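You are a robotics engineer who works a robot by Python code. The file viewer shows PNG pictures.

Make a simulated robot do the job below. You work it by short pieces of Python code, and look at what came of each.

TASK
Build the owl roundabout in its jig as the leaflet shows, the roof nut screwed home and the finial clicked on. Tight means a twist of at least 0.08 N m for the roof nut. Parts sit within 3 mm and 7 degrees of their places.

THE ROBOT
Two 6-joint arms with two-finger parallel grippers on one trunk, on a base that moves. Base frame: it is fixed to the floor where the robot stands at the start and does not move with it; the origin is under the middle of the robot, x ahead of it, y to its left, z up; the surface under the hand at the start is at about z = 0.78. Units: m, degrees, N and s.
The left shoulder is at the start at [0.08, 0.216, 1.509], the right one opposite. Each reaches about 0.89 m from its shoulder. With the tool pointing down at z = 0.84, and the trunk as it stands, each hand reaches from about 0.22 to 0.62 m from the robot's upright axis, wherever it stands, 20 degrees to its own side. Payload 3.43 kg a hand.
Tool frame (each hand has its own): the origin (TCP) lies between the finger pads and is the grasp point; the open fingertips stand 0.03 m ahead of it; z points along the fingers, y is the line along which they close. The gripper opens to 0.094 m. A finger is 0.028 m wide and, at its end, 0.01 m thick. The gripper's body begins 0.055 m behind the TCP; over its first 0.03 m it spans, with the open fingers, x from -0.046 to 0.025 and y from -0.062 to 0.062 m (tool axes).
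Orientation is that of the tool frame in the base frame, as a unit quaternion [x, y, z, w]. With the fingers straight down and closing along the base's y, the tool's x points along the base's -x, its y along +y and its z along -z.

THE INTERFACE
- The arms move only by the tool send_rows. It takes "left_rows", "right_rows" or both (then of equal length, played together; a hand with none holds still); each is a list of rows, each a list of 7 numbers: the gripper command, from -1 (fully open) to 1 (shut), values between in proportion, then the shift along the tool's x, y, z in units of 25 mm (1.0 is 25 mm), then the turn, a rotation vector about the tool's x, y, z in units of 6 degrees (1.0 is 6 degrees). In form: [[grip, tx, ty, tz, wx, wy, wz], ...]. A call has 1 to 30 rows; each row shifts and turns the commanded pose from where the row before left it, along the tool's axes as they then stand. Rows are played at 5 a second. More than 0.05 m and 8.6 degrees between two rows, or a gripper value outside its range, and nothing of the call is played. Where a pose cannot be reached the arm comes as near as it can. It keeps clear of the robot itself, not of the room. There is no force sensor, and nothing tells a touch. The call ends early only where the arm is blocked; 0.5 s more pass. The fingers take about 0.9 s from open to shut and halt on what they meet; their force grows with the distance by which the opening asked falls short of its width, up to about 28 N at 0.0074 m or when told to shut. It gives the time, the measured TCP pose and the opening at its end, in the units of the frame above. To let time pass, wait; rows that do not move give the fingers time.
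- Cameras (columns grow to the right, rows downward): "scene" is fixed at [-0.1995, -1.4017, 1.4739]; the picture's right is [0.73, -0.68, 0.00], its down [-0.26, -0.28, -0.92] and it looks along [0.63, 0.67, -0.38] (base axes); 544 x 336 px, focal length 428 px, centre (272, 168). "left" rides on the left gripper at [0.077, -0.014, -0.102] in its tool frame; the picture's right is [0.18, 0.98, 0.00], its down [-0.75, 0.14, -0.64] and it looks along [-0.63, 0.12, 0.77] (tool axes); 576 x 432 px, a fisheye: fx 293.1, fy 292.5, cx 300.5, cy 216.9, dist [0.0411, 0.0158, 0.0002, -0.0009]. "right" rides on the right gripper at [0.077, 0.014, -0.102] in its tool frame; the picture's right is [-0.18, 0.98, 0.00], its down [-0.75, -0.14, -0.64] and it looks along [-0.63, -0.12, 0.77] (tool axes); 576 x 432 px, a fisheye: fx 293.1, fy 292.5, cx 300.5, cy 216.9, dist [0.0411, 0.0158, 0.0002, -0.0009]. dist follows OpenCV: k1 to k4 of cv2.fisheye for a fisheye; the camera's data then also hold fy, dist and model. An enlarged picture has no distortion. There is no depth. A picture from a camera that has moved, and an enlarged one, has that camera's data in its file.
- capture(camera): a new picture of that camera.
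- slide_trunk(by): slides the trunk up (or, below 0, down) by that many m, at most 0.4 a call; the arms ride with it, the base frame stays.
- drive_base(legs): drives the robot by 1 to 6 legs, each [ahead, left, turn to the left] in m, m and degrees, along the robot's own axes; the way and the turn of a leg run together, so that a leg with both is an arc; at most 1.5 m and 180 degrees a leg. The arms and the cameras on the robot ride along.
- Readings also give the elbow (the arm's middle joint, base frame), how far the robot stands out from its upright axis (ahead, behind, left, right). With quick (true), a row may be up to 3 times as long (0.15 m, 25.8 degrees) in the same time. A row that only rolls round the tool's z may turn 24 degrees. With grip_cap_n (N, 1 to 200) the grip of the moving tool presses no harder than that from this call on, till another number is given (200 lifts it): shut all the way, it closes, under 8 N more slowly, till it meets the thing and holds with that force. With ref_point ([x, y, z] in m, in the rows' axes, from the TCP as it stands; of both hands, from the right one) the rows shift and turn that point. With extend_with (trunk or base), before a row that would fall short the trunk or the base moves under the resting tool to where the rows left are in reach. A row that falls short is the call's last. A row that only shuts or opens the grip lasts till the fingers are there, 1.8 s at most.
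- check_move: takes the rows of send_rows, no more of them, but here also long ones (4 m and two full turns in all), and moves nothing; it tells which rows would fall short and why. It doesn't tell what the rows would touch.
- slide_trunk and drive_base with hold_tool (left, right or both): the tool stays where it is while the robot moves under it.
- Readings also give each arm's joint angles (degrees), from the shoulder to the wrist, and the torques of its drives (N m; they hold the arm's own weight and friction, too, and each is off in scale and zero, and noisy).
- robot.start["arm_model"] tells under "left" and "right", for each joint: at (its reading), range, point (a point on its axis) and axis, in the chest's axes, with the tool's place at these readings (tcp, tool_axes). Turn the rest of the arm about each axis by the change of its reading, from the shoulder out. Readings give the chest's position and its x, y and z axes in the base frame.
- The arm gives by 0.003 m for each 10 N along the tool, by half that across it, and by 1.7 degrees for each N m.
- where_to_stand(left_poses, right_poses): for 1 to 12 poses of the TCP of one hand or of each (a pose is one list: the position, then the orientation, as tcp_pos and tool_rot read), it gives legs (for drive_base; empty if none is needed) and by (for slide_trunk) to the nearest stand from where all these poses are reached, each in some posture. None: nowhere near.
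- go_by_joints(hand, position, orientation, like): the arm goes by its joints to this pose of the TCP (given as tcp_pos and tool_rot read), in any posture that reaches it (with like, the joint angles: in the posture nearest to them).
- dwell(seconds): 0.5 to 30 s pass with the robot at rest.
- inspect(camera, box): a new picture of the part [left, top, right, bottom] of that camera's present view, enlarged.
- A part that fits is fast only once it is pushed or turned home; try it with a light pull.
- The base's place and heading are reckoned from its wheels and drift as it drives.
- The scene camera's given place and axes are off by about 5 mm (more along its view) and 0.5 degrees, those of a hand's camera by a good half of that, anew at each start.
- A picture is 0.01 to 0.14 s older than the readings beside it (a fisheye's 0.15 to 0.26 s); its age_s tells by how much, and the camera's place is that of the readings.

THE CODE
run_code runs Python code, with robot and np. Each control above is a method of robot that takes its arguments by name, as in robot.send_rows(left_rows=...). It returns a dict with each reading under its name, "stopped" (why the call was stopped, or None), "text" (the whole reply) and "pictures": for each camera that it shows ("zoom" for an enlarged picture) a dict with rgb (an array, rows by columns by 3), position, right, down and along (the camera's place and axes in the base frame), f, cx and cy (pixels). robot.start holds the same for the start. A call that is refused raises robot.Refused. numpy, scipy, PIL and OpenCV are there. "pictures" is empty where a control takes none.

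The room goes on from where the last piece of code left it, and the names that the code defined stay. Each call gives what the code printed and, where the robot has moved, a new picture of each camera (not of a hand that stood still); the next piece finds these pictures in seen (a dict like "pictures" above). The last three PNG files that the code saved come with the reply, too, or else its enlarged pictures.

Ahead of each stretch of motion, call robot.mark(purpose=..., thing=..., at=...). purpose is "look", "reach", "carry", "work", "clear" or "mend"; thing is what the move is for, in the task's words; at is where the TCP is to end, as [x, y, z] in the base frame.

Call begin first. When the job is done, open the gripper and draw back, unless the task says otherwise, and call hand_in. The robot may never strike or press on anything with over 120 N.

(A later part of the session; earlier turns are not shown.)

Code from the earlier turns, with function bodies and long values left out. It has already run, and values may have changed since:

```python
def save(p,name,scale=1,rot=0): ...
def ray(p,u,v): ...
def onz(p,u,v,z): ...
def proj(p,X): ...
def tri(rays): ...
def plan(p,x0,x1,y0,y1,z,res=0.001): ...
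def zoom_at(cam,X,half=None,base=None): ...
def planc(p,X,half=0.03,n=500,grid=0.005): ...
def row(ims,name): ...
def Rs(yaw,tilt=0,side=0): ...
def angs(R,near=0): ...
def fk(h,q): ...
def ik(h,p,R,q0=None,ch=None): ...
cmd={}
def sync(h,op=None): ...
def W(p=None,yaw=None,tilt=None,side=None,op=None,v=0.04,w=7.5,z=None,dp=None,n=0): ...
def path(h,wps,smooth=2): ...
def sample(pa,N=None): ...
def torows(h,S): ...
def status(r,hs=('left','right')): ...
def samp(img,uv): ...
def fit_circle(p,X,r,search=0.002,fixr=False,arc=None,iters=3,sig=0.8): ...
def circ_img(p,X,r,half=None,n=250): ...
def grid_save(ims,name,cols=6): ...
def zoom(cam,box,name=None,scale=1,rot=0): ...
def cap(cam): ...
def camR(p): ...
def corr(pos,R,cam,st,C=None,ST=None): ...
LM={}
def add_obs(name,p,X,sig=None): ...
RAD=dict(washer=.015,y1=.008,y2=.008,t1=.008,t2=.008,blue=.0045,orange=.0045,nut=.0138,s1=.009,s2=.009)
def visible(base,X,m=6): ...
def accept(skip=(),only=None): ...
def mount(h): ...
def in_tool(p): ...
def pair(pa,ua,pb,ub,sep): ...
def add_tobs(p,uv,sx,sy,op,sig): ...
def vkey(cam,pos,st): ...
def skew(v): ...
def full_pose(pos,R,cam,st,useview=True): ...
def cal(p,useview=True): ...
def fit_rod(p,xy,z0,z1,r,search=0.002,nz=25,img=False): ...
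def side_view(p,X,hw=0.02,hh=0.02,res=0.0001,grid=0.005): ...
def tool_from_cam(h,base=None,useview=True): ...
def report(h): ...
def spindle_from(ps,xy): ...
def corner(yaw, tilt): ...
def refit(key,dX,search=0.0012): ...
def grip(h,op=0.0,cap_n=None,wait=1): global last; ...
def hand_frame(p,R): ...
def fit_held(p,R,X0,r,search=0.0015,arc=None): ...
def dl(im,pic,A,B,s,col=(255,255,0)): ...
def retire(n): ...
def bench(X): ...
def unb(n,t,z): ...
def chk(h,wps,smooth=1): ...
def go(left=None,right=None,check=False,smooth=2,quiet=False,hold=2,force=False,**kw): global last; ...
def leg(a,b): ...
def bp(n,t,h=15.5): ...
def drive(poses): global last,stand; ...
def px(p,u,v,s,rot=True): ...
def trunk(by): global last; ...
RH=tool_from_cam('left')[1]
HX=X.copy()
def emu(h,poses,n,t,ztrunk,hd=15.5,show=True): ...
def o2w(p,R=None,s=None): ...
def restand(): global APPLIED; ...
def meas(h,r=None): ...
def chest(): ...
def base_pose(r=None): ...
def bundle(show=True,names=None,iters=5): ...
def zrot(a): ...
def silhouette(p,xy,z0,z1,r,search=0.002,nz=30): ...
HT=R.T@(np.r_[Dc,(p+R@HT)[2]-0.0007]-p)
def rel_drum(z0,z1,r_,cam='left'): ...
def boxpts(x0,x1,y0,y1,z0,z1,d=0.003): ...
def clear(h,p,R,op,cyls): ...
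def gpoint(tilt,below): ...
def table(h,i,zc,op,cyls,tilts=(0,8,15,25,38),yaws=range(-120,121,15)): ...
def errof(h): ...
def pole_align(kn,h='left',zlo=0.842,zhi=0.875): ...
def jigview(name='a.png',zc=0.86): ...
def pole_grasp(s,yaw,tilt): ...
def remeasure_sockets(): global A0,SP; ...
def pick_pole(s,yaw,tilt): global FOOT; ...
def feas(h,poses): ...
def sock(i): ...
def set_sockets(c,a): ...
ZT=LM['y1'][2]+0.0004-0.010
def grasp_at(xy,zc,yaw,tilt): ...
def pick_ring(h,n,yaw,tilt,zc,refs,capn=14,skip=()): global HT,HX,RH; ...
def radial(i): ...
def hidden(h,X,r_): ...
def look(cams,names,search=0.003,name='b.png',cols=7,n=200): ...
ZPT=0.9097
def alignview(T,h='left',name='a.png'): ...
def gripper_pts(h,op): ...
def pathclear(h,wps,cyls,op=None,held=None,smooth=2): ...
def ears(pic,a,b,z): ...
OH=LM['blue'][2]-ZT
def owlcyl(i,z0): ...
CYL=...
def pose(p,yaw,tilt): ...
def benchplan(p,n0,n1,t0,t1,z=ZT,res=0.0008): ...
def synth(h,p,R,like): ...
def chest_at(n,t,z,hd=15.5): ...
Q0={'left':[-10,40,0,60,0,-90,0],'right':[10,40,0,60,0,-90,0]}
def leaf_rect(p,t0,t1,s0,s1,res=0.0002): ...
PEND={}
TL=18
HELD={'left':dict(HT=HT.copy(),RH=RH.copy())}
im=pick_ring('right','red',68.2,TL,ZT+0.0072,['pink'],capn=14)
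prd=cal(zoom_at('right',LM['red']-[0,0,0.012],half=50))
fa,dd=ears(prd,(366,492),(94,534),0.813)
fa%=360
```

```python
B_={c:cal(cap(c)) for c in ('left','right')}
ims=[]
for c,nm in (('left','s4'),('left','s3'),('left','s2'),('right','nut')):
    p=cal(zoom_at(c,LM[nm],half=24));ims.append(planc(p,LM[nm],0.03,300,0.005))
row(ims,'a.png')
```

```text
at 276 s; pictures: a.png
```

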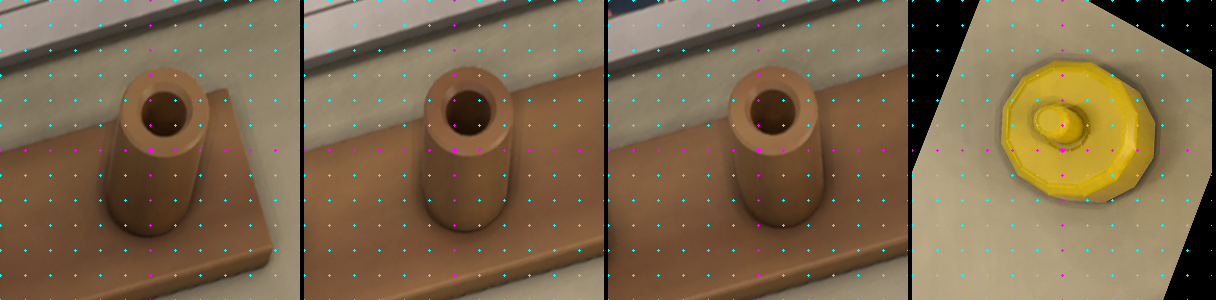

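```python
def relook(items,name='b.png'):
    global PEND
    PEND={};ims=[]
    for c,nm,off in items:
        X0=LM[nm]+np.r_[off,0]/1000.
        p=cal(zoom_at(c,X0,half=30))
        X,r,e=fit_circle(p,X0,RAD[nm],0.002,fixr=True,iters=2);X,r,e=fit_circle(p,X,RAD[nm],0.0007,iters=2)
        print(nm,c,((X-LM[nm])*1000).round(1),round(r*1000,2),round(e,2));PEND[nm,c]=(p,X);ims.append(circ_img(p,X,r,n=200))
    row(ims,name)
relook([('left',s,(7.7,-2.9)) for s in ('s1','s2','s3','s4')]+[('right','nut',(4.5,-1.5))])
accept();bundle(names=['s1','s2','s3','s4','nut'])
print(errof('left'),errof('right'))
ims=[]
for i in (2,3):
    for c in ('right','scene'):
        ims.append(side_view(cal(zoom_at(c,np.r_[sock(i),ZPT-0.01],half=25)),np.r_[sock(i),ZPT-0.01],0.012,0.025,0.00008))
row(ims,'a.png')
```

```text
s1 left [ 8.  -2.9  0. ] 8.96 0.02
s2 left [ 7.8 -2.9  0. ] 8.95 0.02
s3 left [ 7.7 -2.9  0. ] 8.96 0.03
s4 left [ 7.5 -2.9  0. ] 8.99 0.02
nut right [ 4.3 -1.6  0. ] 13.65 0.08
scene [ 1.41  2.94 -2.68] [-0.038 -0.224 -0.375]
left [-0.6   1.55 11.14] [-0.025  0.047  0.276]
right [ 1.83 -3.66  1.14] [ 0.228 -0.154 -0.051]
finger [0.0135 0.0013 0.0281] 0.56
stand 5 [-0.0108 -0.0004  0.0023]
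view right [ 1.0191 -1.0048  0.8884] [ 0.33 -0.09  0.49] [ 0.002 -0.01  -0.003]
view left [0.3506 0.0377 1.1366] [-0.62  0.26  0.23] [ 0.026  0.022 -0.017]
view right [ 0.5148 -0.3552  1.0873] [ 0.62 -0.26 -0.  ] [-0.01  -0.023 -0.009]
s1 [0.6059 0.1213 0.8046]  l0.02 l0.04 l0.06 l0.05 l0.05 l0.11 l0.02 l0.03 l0.02 l0.10
s2 [0.6193 0.0752 0.8045]  l0.04 l0.10 l0.03 l0.05 l0.04 l0.01 l0.01 l0.07 l0.13 l0.06
s3 [0.6328 0.0291 0.8044]  l0.03 l0.05 l0.06 l0.08 l0.04 l0.02 l0.08 l0.04 l0.05 l0.03
s4 [ 0.6463 -0.0171  0.8044]  l0.02 l0.01 l0.07 l0.10 l0.08 l0.11 l0.04 l0.06 l0.07 l0.12
nut [ 0.5452 -0.2538  0.7944]  r0.11 s0.45 r0.12 l0.13 l0.12 l0.16 s0.36 r0.10 r0.18 r0.14
rms 0.102
[-0.0035 -0.0007  0.0038] [-0.0003  0.0007 -0.0062]
at 276 s; pictures: b.png, a.png
```

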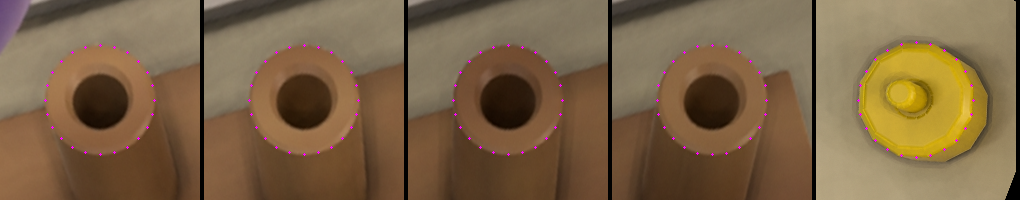

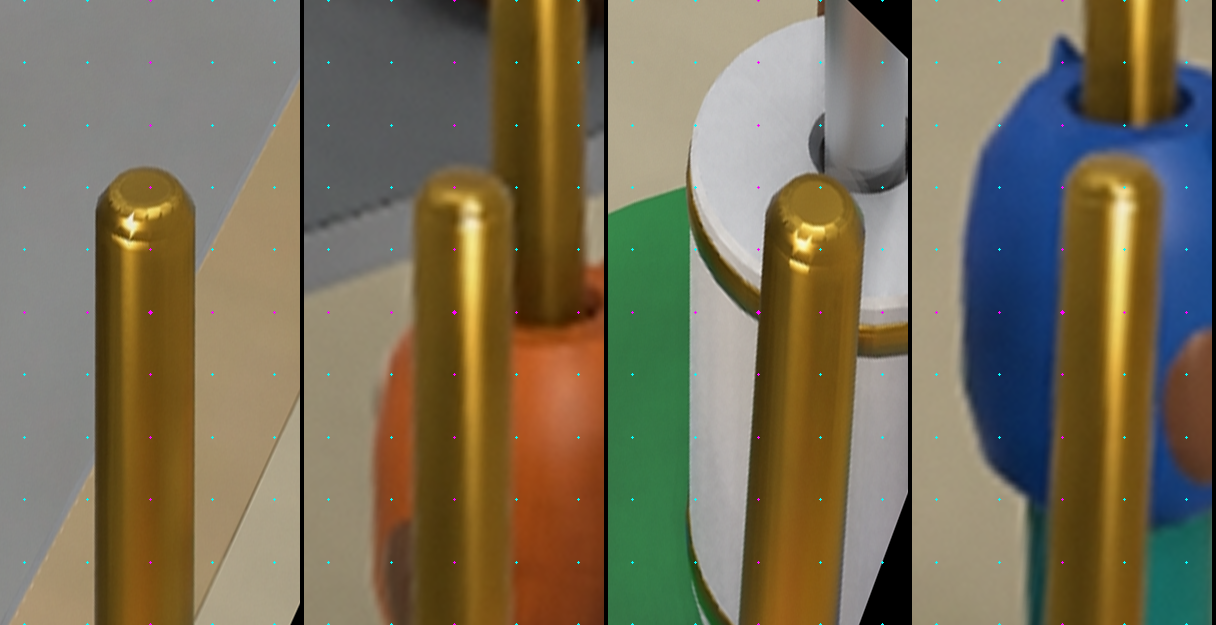

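```python
def Lvec(c,X):
    pos=cal(cap(c))['position'];v=X[:2]-pos[:2];v/=np.linalg.norm(v);return np.array([-v[1],v[0]])
PTS={}
for i,o in ((2,(0.36,-0.76)),(3,(-4.6,-4.1))):
    L=np.array([Lvec(c,sock(i)) for c in ('right','scene')]);d=np.linalg.solve(L,np.array(o)/1000);PTS[i]=np.r_[sock(i)+d,ZPT];print(i,L.round(2),d*1000)
ims=[]
for h in ('left','right'):
    H_=HELD[h];p,R=tool_from_cam(h)
    pic=cal(zoom_at(h,p+R@H_['HT'],half=35))
    X,rr,e,q=fit_held(pic,H_['RH'],H_['RH']@H_['HT'],0.0045,0.002)
    print(h,(H_['RH'].T@X-H_['HT'])*1000,rr,e);ims.append(circ_img(q,X,rr,half=0.016,n=400))
row(ims,'a.png')
HT=HELD['left']['HT'];yp=A0+180-HELD['left']['rel']
tgt=PTS[2]+[0,0,0.005+OH]-Rs(yp,TL)@HT;print(yp,tgt)
wps=[W(unb(0.33,-0.13,1.0),yaw=yp),W(tgt+[-0.003,0.012,0.014],v=0.03),W(tgt,v=0.008)]
print(pathclear('left',wps,{k:v for k,v in CYL.items() if k!='p2'},op=0.03,held=(HT,0.015,OH)))
go(left=wps,check=True)
```

```text
2 [[-0.79 -0.61]
 [-0.92  0.4 ]] [ 0.3638 -1.07  ]
3 [[-0.87 -0.5 ]
 [-0.9   0.44]] [4.9124 0.6972]
left [ 0.2943 -0.0859 -0.0957] 0.004455192872845371 0.03777499866568137
right [ 0.0283  0.0291 -0.0089] 0.004373108835830031 0.05152780308918331
15.930923184613562 [ 0.3422 -0.1503  0.9519]
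(11, (np.float64(0.014100535466417367), 'spindle', array([ 0.342, -0.12 ,  0.972, 15.931, 18.   ,  0.   ,  0.   ])))
left 0 [ 0.429  0.067  1.053 15.66  18.     0.     0.   ] [ -11.9    8.1    0.   112.9   -3.9 -103.4   11.2] 0.0 [0.077 0.034 1.115]
left 4 [ 0.351 -0.051  0.995 15.931 18.     0.     0.   ] [-32.9  -4.5   0.  116.7 -10.  -97.   31.4] 0.0 [-0.003  0.027  1.105]
left 8 [ 0.34  -0.143  0.961 15.931 18.     0.     0.   ] [-48.1  -1.    0.  106.6 -13.5 -93.5  46.8] 0.0 [0.015 0.013 1.106]
left 10 [ 0.342 -0.15   0.952 15.931 18.     0.     0.   ] [-49.   -0.2   0.  104.2 -13.7 -92.1  48. ] 0.0 [0.018 0.01  1.106]
11 every row is in reach
at 276 s; pictures: scene, a.png
```

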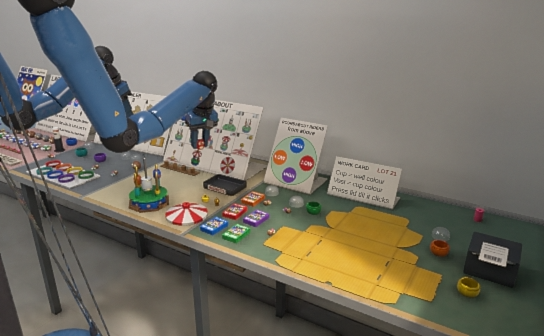

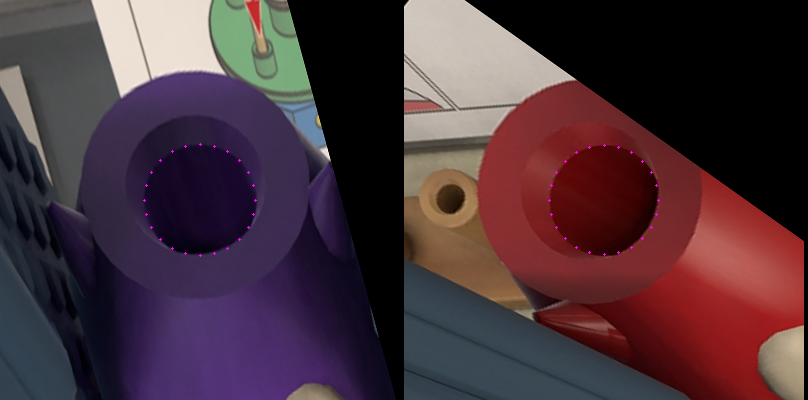

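```python
wps=[W(unb(0.305,-0.14,0.995),yaw=yp),W(tgt+[-0.003,0.012,0.012],v=0.03),W(tgt,v=0.008)]
print(pathclear('left',wps,{k:v for k,v in CYL.items() if k!='p2'},op=0.03,held=(HT,0.015,OH)))
robot.mark(purpose='carry',thing='purple owl onto the near pole',at=[float(x) for x in tgt-[0,0,0.057]])
go(left=wps)
def align3(T,cams,name='a.png',hw=0.018,hh=0.025):
    V={c:cal(zoom_at(c,T,half=25 if c=='scene' else 40)) for c in cams}
    row([side_view(V[c],T,hw,hh,0.0001) for c in V],name)
    Ls=[]
    for c in V:
        v=T[:2]-V[c]['position'][:2];v/=np.linalg.norm(v);Ls.append([-v[1],v[0]])
    print('panel width',int(round(2*hw/0.0001))+4,'L',np.round(Ls,2).tolist());return V,np.array(Ls)
V,Ls=align3(PTS[2],['left','right','scene']);report('left')
```

```text
(11, (np.float64(0.01869631424007914), 'spindle', array([ 0.337, -0.116,  0.972, 15.931, 18.   ,  0.   ,  0.   ])))
left pos [ 0.3387 -0.1507  0.9555] ang [15.74 18.12 -0.04] err mm [-3.5 -0.4  3.6] open 0.0284 q [-49.6, -0.8, 0.0, 105.4, -14.0, -92.7, 48.2] tau [0.06, 5.75, 0.09, 5.5, -0.33, 0.22, -0.08]
t 278.8 stopped None chest [-0.0224, -0.1985, 1.4687] base [-0.0204, -0.1956, 15.0]
panel width 364 L [[-0.38, 0.92], [-0.8, -0.61], [-0.92, 0.4]]
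left cam-derived tcp [ 0.3383 -0.1498  0.9553] [15.72 18.12  0.08] minus cmd [-3.9  0.5  3.4] | with view [-3.9  0.5  3.4] [15.72 18.12  0.08]
at 279 s; pictures: scene, left, a.png
```

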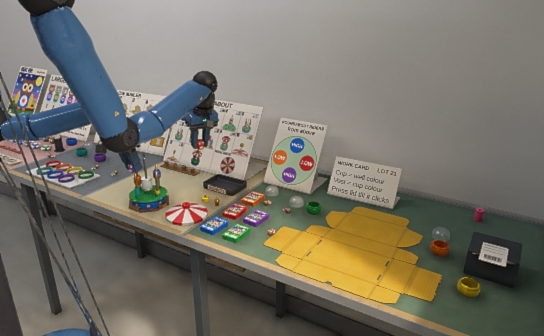

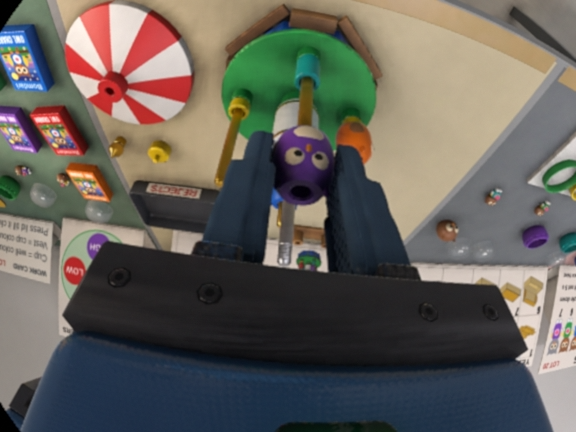

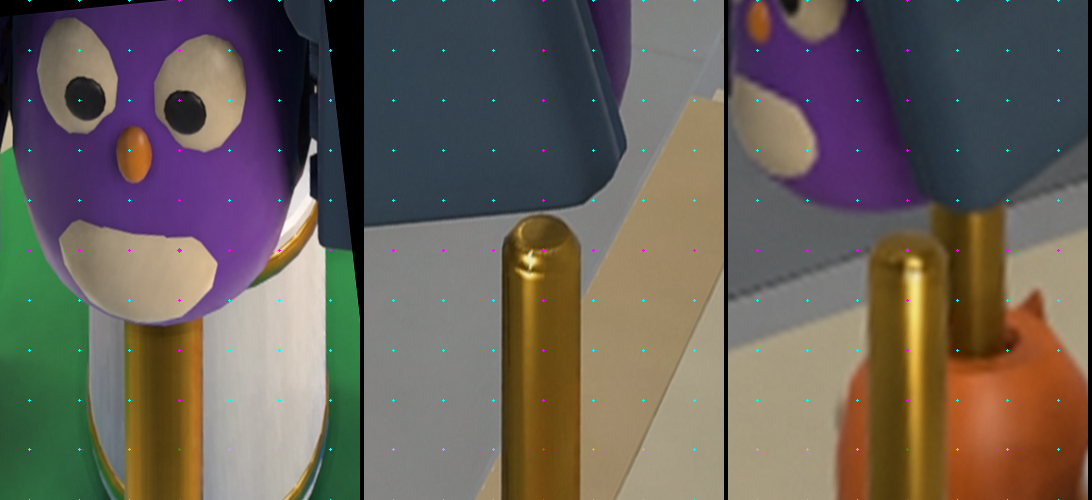

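```python
d=np.linalg.lstsq(Ls,[0.0005,0.0049,0.0042],rcond=None)[0];print(d)
go(left=[W(dp=np.r_[-0.8*d,-0.005],n=2)])
V,Ls=align3(PTS[2],['left','right','scene']);report('left')
```

```text
[-0.0051 -0.0015]
left pos [ 0.3433 -0.1495  0.9518] ang [15.74 18.12 -0.04] err mm [-3.  -0.4  4.9] open 0.0284 q [-48.9, -0.3, 0.0, 104.0, -13.8, -91.7, 47.8] tau [-0.38, 5.8, 0.14, 5.54, -0.4, 0.31, -0.06]
t 279.9 stopped None chest [-0.0223, -0.1984, 1.4687] base [-0.0204, -0.1956, 15.0]
panel width 364 L [[-0.41, 0.91], [-0.79, -0.61], [-0.92, 0.4]]
left cam-derived tcp [ 0.3435 -0.1503  0.9499] [15.71 18.17  0.18] minus cmd [-2.8 -1.2  3. ] | with view [-2.8 -1.2  3. ] [15.71 18.17  0.18]
at 280 s; pictures: scene, left, a.png
```

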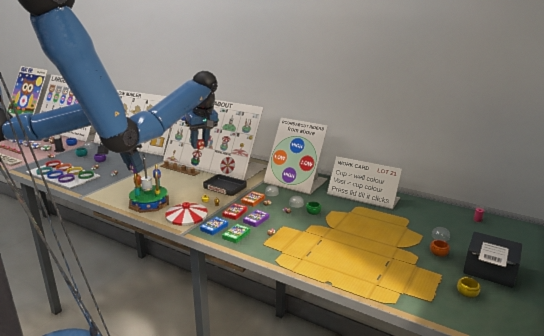

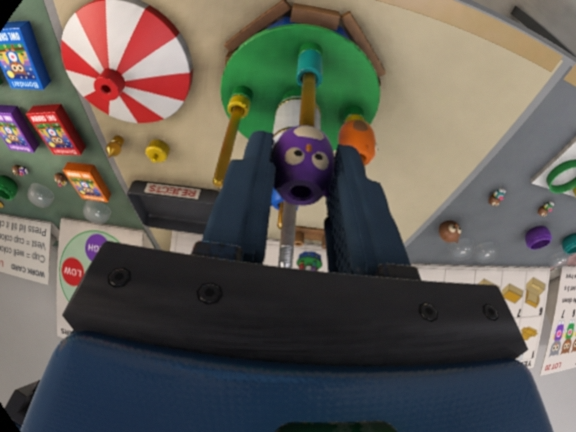

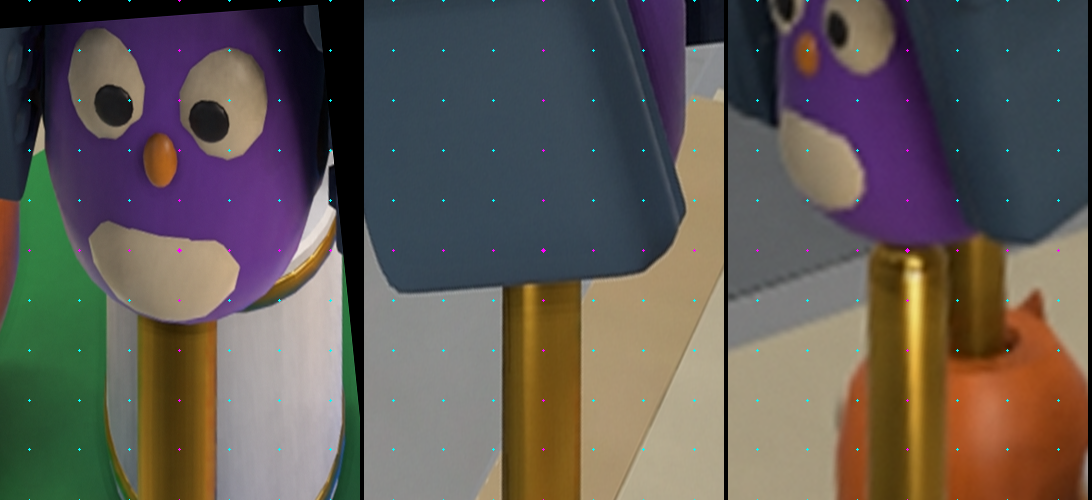

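```python
go(left=[W(dp=[-0.0003,0.0002,-0.008],v=0.004),W(dp=[0,0,-0.012],v=0.006)])
report('left');jigview('b.png')
```

```text
left pos [ 0.3426 -0.1501  0.9321] ang [16.28 18.27  0.2 ] err mm [-3.4 -1.2  5.2] open 0.0284 q [-49.0, -0.6, 0.0, 100.8, -14.0, -88.5, 49.2] tau [-0.2, 5.98, 0.15, 5.46, -0.34, 0.3, -0.08]
t 281.6 stopped None chest [-0.0223, -0.1984, 1.4687] base [-0.0204, -0.1956, 15.0]
left cam-derived tcp [ 0.3434 -0.1485  0.9298] [16.23 18.01  0.11] minus cmd [-2.5  0.4  2.9] | with view [-2.5  0.4  2.9] [16.23 18.01  0.11]
at 282 s; pictures: scene, left, b.png
```

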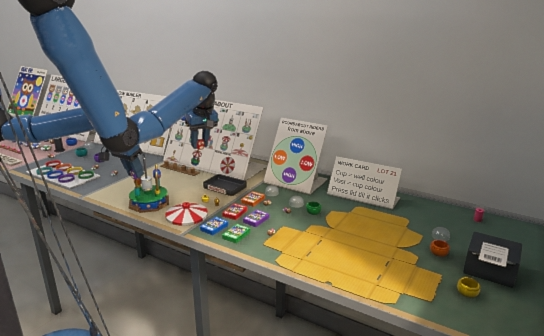

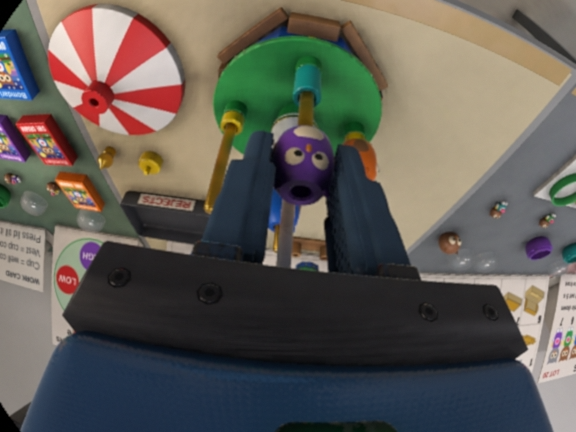

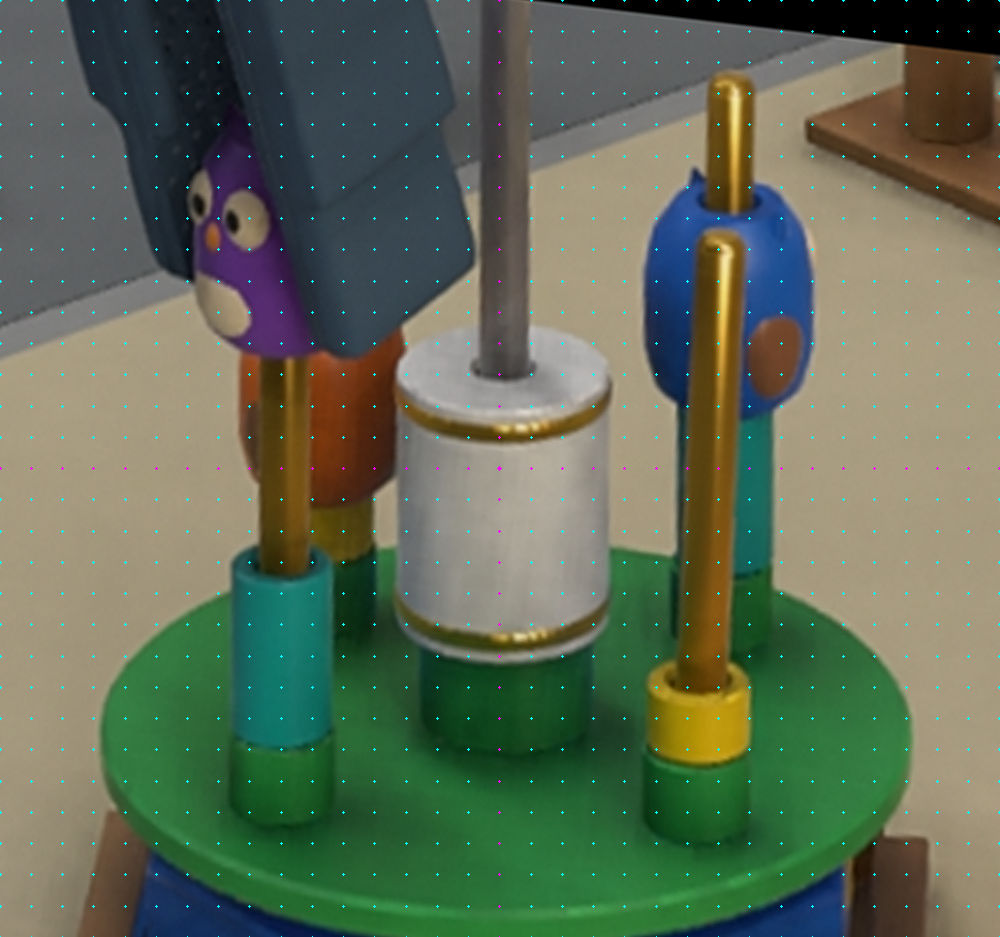

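```python
go(left=[W(dp=[0,0,-0.028],v=0.014),W(dp=[0,0,-0.0068],v=0.005)])
report('left');jigview('b.png')
HT=HELD['right']['HT'];ypr=A0+270-HELD['right']['rel']
tgtr=PTS[3]+[0,0,0.005+OH]-Rs(ypr,TL)@HT;print(ypr,tgtr,errof('right'))
```

```text
left pos [ 0.3431 -0.1497  0.8958] ang [16.28 18.27  0.2 ] err mm [-2.9 -0.8  3.7] open 0.0284 q [-49.2, -0.5, 0.0, 94.5, -14.1, -82.4, 50.9] tau [-0.07, 6.05, 0.11, 5.49, -0.35, 0.24, -0.1]
t 283.1 stopped None chest [-0.0223, -0.1984, 1.4687] base [-0.0204, -0.1956, 15.0]
left cam-derived tcp [ 0.3424 -0.1509  0.8955] [16.11 18.14  0.21] minus cmd [-3.5 -2.   3.4] | with view [-3.5 -2.   3.4] [16.11 18.14  0.21]
104.95095602591226 [ 0.407  -0.1796  0.9498] [-0.0009  0.0011 -0.0061]
at 283 s; pictures: scene, left, b.png
```

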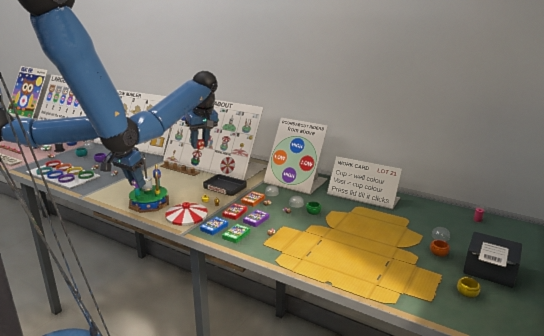

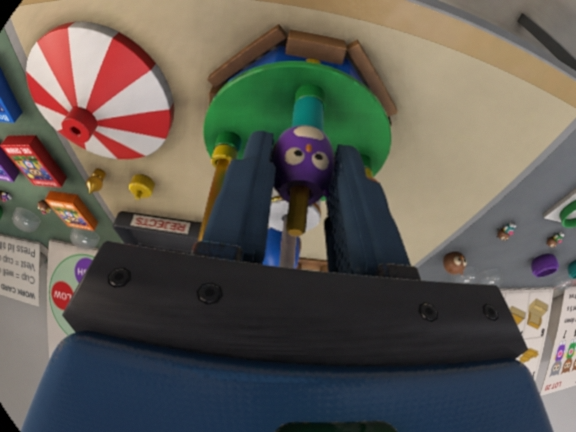

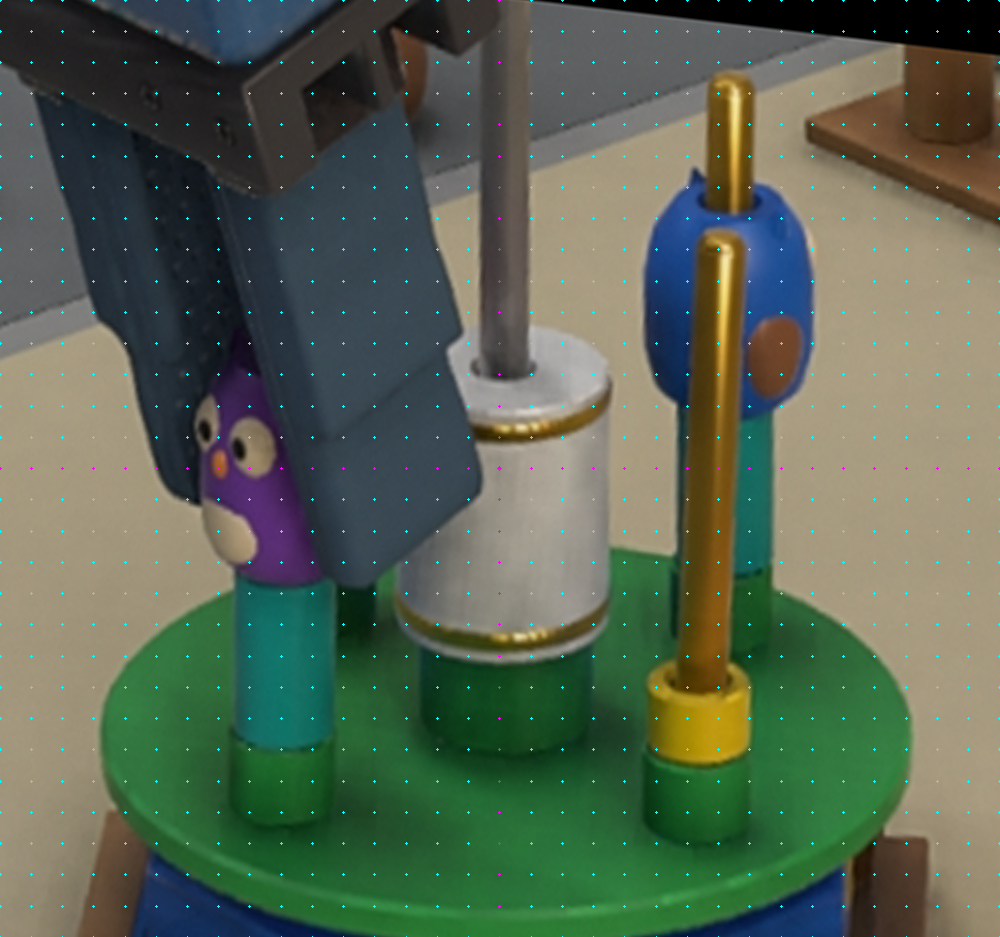

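```python
CYL['purple']=owlcyl(2,0.857)
wl1=[W(dp=[-0.004,-0.001,0.062],v=0.03),W(unb(0.28,-0.17,0.995),yaw=8)]
wl2=[W(unb(0.38,-0.02,1.05),yaw=-25,tilt=20)]
wr=[W(tgtr+[0.05,-0.04,0.04],yaw=ypr-6),W(tgtr+[0.004,-0.006,0.014],yaw=ypr,v=0.025),W(tgtr+[0,0,0.003],v=0.008)]
print(pathclear('left',wl1+wl2,{k:v for k,v in CYL.items() if k not in('p2','purple')},op=0.04))
print(pathclear('right',wr,{k:v for k,v in CYL.items() if k!='p3'},op=0.03,held=(HT,0.015,OH)))
chk('left',wl1+wl2)
robot.mark(purpose='clear',thing='purple owl',at=[float(x) for x in unb(0.38,-0.02,1.05)])
grip('left',0.04,wait=0)
go(left=wl1,hold=0,quiet=True)
robot.mark(purpose='carry',thing='red owl onto the right pole',at=[float(x) for x in tgtr-[0,0,0.073]])
go(left=wl2+[W(n=2)],right=wr)
V,Ls=align3(PTS[3],['right','left','scene']);report('right');jigview('b.png')
```

```text
(10, (np.float64(0.012519019447572815), 'orange', array([ 0.345, -0.149,  0.899, 15.931, 18.   ,  0.   ,  0.   ])))
(8, (np.float64(0.021223224624064767), 'spindle', array([  0.407,  -0.18 ,   0.953, 104.951,  18.   ,   0.   ,   0.   ])))
9 every row is in reach
left opening 0.0405 t 283.9 None
left pos [0.3651 0.0811 1.052 ] ang [-24.99  20.04   0.1 ] err mm [-6.4 -1.1  2. ] open 0.0405 q [-0.3, -0.3, 0.0, 122.9, 13.1, -106.5, -34.1] tau [-0.34, 5.62, 0.08, 5.04, 0.24, 0.45, 0.01]
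right pos [ 0.4072 -0.1767  0.948 ] ang [104.51  18.19   0.58] err mm [ 0.3  2.9 -4.8] open 0.0286 q [-9.6, 0.4, 0.0, 102.9, 18.3, -100.1, -76.4] tau [0.59, 11.34, -0.1, 5.96, 0.24, -0.07, -0.02]
t 287.8 stopped None chest [-0.0224, -0.1981, 1.4687] base [-0.0204, -0.1956, 15.0]
panel width 364 L [[-0.99, -0.12], [0.91, 0.42], [-0.9, 0.44]]
right cam-derived tcp [ 0.4077 -0.1771  0.9491] [104.62  18.21   0.56] minus cmd [ 0.8  2.5 -3.7] | with view [ 0.8  2.5 -3.7] [104.62  18.21   0.56]
at 288 s; pictures: scene, right, left, a.png, b.png
```

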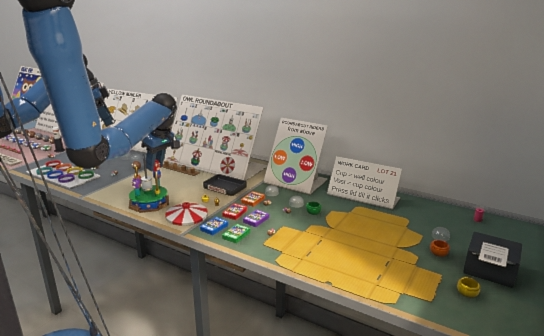

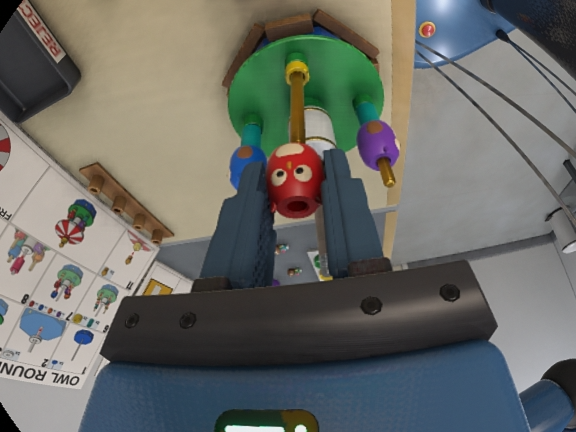

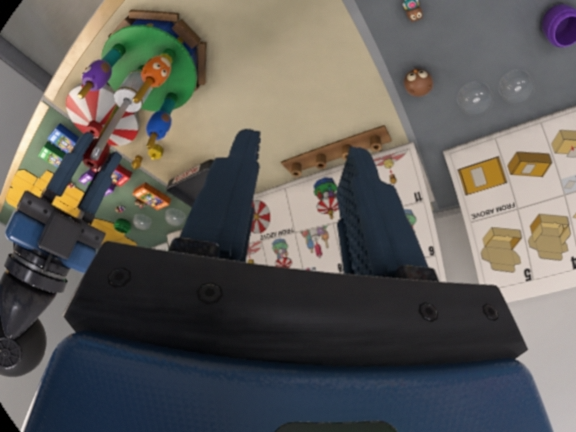

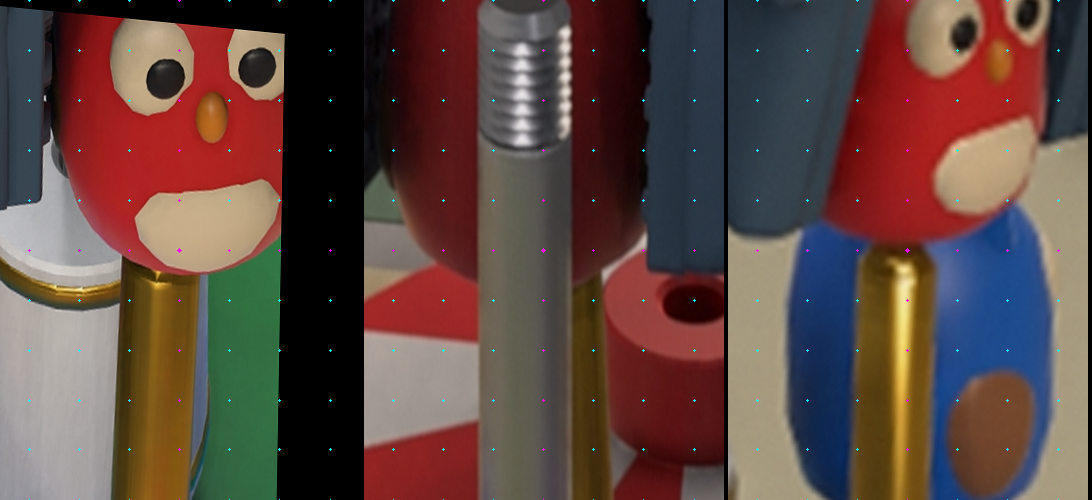

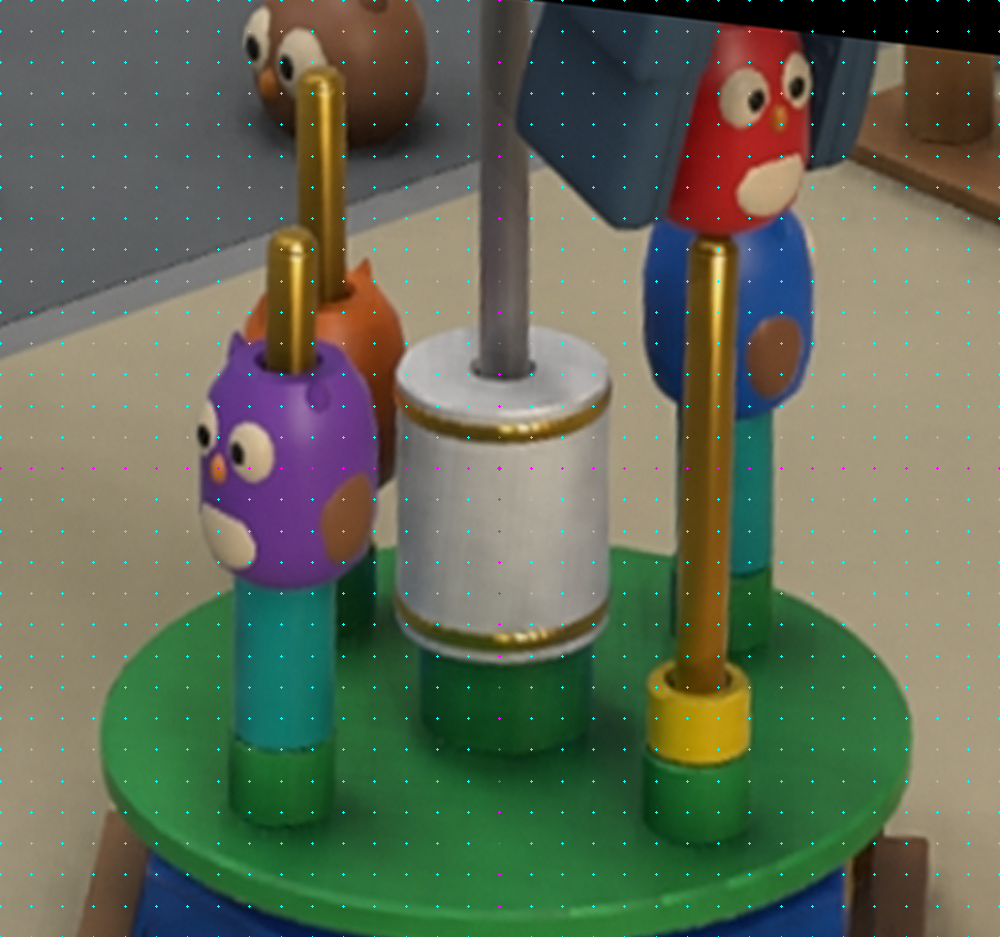

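```python
d=np.linalg.lstsq(Ls,[-0.0032,0.0043,-0.0011],rcond=None)[0];print(d)
go(right=[W(dp=np.r_[-0.75*d,-0.0005],n=2,side=-0.4)])
V,Ls=align3(PTS[3]+[-0.0015,-0.001,0],['right','left','scene']);report('right')
```

```text
[0.0029 0.0036]
right pos [ 0.404  -0.1798  0.9477] ang [104.88  17.96  -0.11] err mm [-0.7  2.5 -4.6] open 0.0286 q [-9.5, -0.6, 0.0, 103.9, 18.0, -99.6, -76.8] tau [-0.25, 11.67, -0.29, 5.23, 0.23, -0.1, 0.06]
t 288.9 stopped None chest [-0.0222, -0.1983, 1.4687] base [-0.0204, -0.1956, 15.0]
panel width 364 L [[-0.99, -0.1], [0.91, 0.42], [-0.9, 0.44]]
right cam-derived tcp [ 0.405  -0.1796  0.9473] [104.84  18.    -0.11] minus cmd [ 0.3  2.7 -5. ] | with view [ 0.3  2.7 -5. ] [104.84  18.    -0.11]
at 289 s; pictures: scene, right, a.png
```

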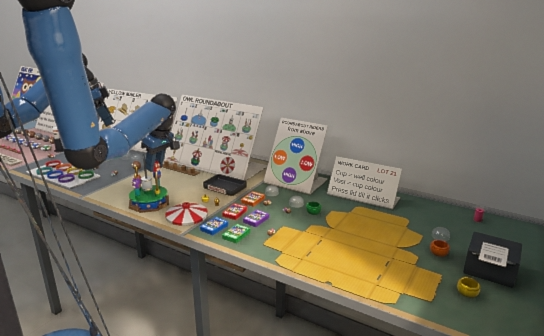

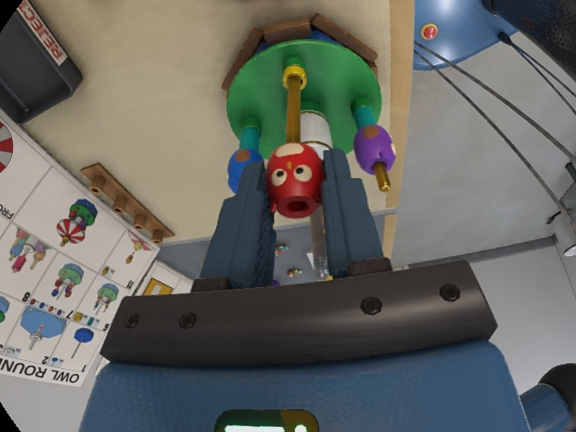

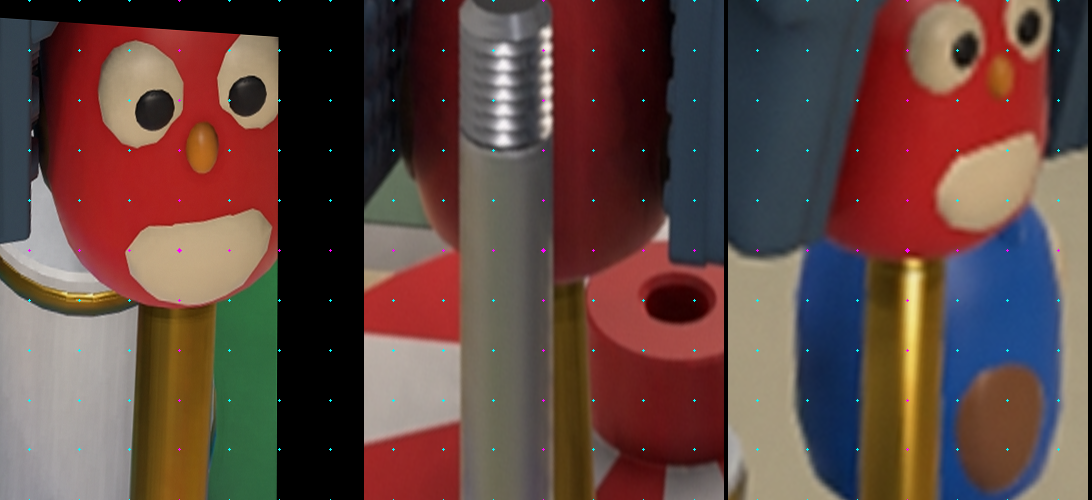

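```python
go(right=[W(dp=[-0.0004,-0.0002,-0.008],v=0.004),W(dp=[-0.0007,0,-0.012],v=0.006)])
report('right');jigview('b.png')
```

```text
right pos [ 0.4035 -0.1804  0.9268] ang [104.89  18.03  -0.2 ] err mm [-0.1  2.1 -5.5] open 0.0286 q [-9.6, -1.2, 0.0, 100.7, 17.9, -96.0, -77.9] tau [0.1, 10.93, -0.23, 6.3, 0.28, -0.13, 0.01]
t 290.6 stopped None chest [-0.0224, -0.1983, 1.4687] base [-0.0204, -0.1956, 15.0]
right cam-derived tcp [ 0.4024 -0.1799  0.9256] [104.83  17.96  -0.1 ] minus cmd [-1.3  2.6 -6.7] | with view [-1.3  2.6 -6.7] [104.83  17.96  -0.1 ]
at 291 s; pictures: scene, right, b.png
```

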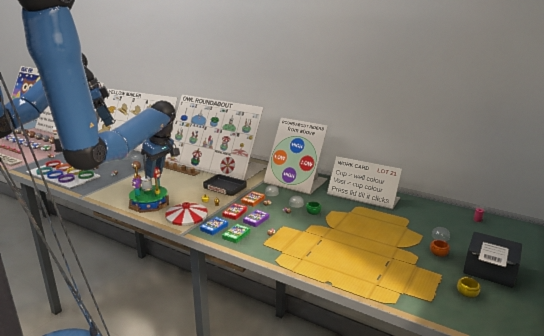

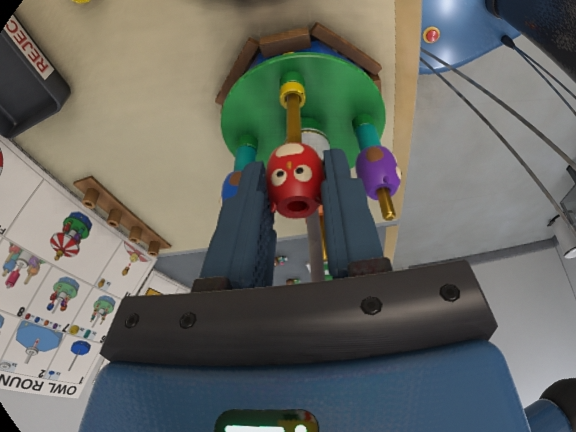

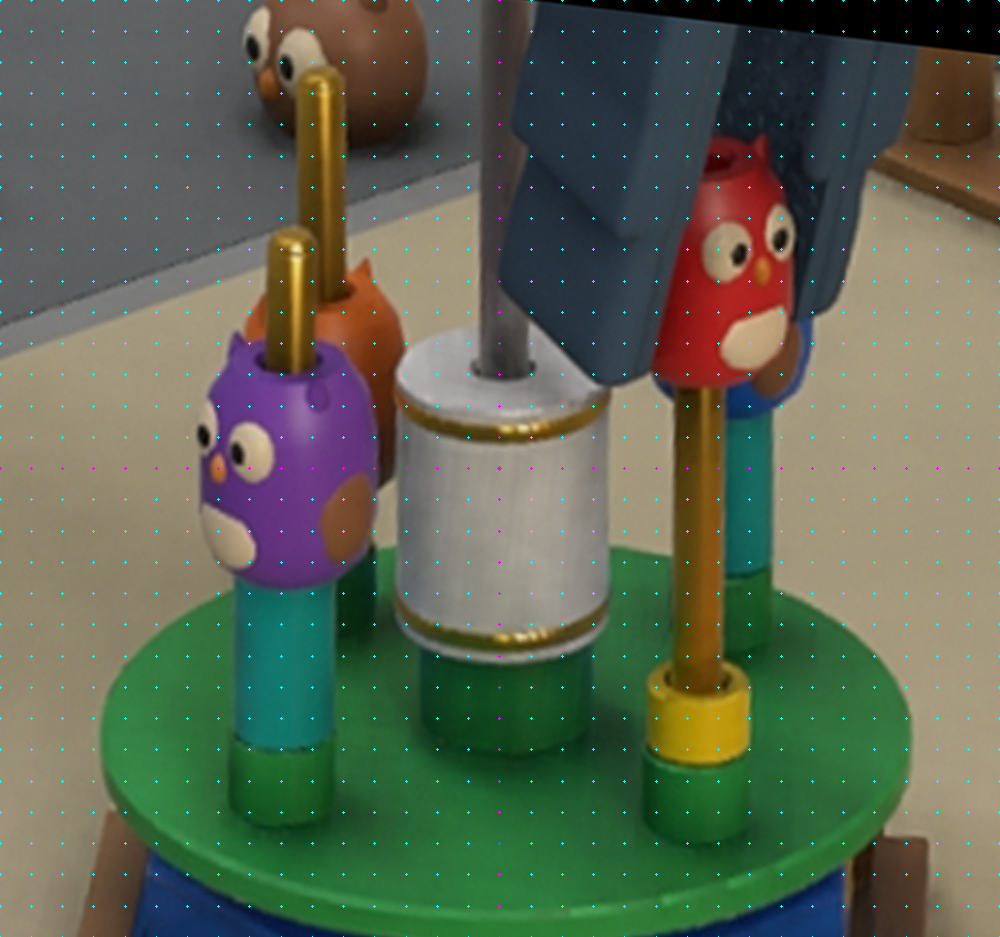

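```python
go(right=[W(dp=[0,0,-0.041],v=0.015),W(dp=[0,0,-0.0073],v=0.005)])
report('right');jigview('b.png')
```

```text
right pos [ 0.4036 -0.1812  0.8792] ang [104.73  18.03  -0.18] err mm [ 0.   1.3 -4.8] open 0.0286 q [-9.6, -1.0, 0.0, 92.1, 17.8, -87.9, -80.4] tau [-0.02, 11.44, 0.1, 5.55, 0.25, -0.22, 0.09]
t 292.3 stopped None chest [-0.0224, -0.1983, 1.4687] base [-0.0204, -0.1956, 15.0]
right cam-derived tcp [ 0.4017 -0.1802  0.8786] [104.8   18.08  -0.21] minus cmd [-2.   2.3 -5.4] | with view [-2.   2.3 -5.4] [104.8   18.08  -0.21]
at 292 s; pictures: scene, right, b.png
```

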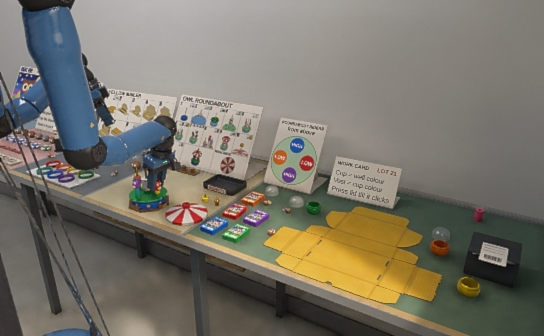

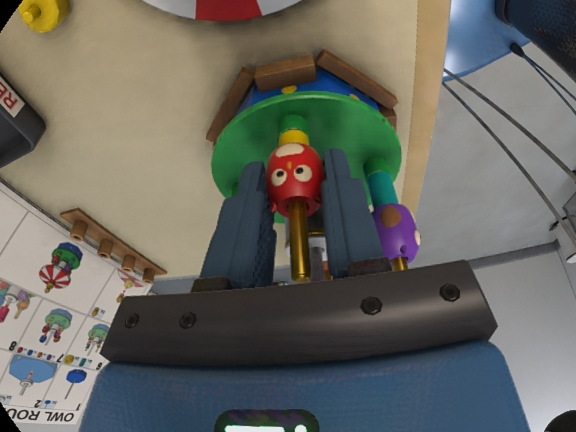

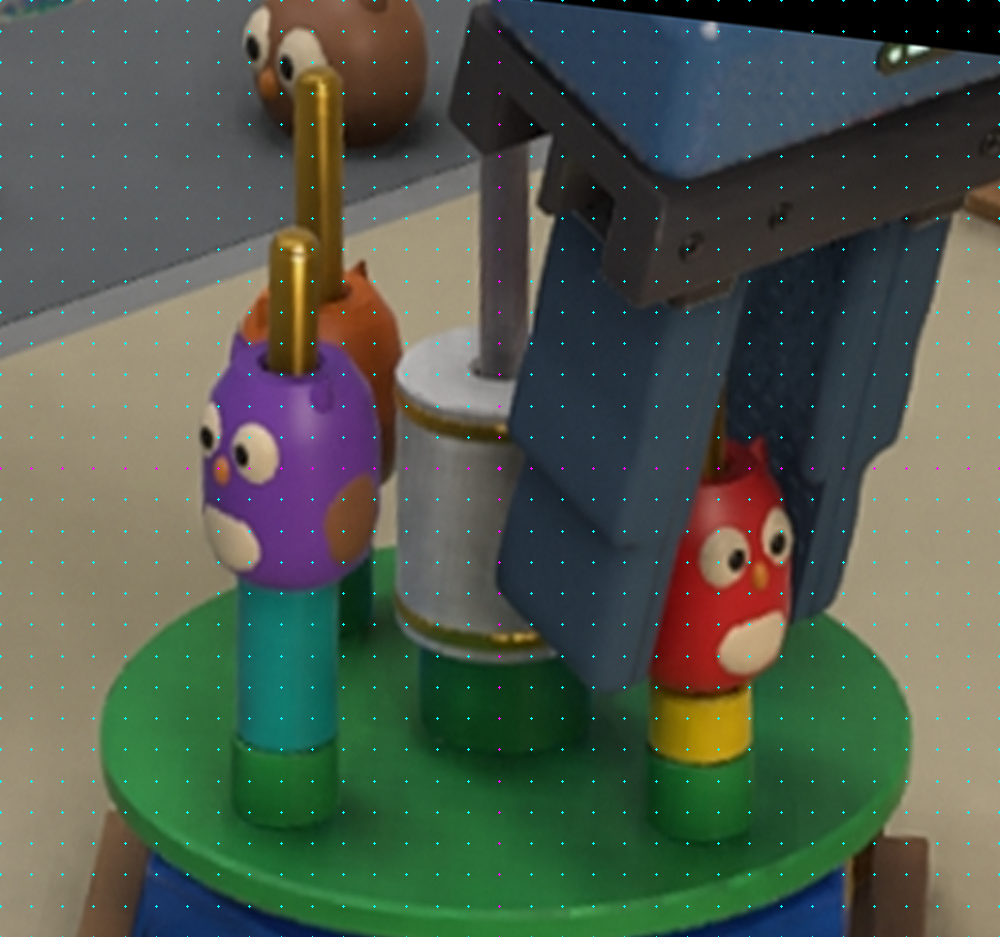

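```python
CYL['red']=owlcyl(3,0.841)
wr=[W(dp=[0.001,-0.004,0.078],v=0.03),W(unb(0.40,-0.35,1.0),yaw=75,side=0),W(unb(0.50,-0.40,1.04),yaw=15.5,tilt=25,op=0.042)]
print(pathclear('right',wr,{k:v for k,v in CYL.items() if k not in('p3','red')},op=0.042))
chk('right',wr)
robot.mark(purpose='clear',thing='red owl',at=[float(x) for x in unb(0.50,-0.40,1.04)])
grip('right',0.04,wait=0)
go(right=wr)
jigview('b.png')
```

```text
(16, (np.float64(0.013760943153701268), 'blue', array([  0.404,  -0.183,   0.891, 104.951,  18.   ,  -0.4  ,   0.   ])))
15 every row is in reach
right opening 0.0406 t 293.1 None
right pos [ 0.5857 -0.2499  1.0342] ang [15.34 24.87  0.41] err mm [-3.   2.  -5.8] open 0.0416 q [-0.7, 12.4, 0.0, 102.0, 0.3, -89.5, 0.2] tau [0.48, 16.02, -0.18, 6.16, -0.02, 0.29, 0.09]
t 297.0 stopped None chest [-0.0225, -0.1984, 1.4687] base [-0.0204, -0.1956, 15.0]
at 297 s; pictures: scene, right, b.png
```

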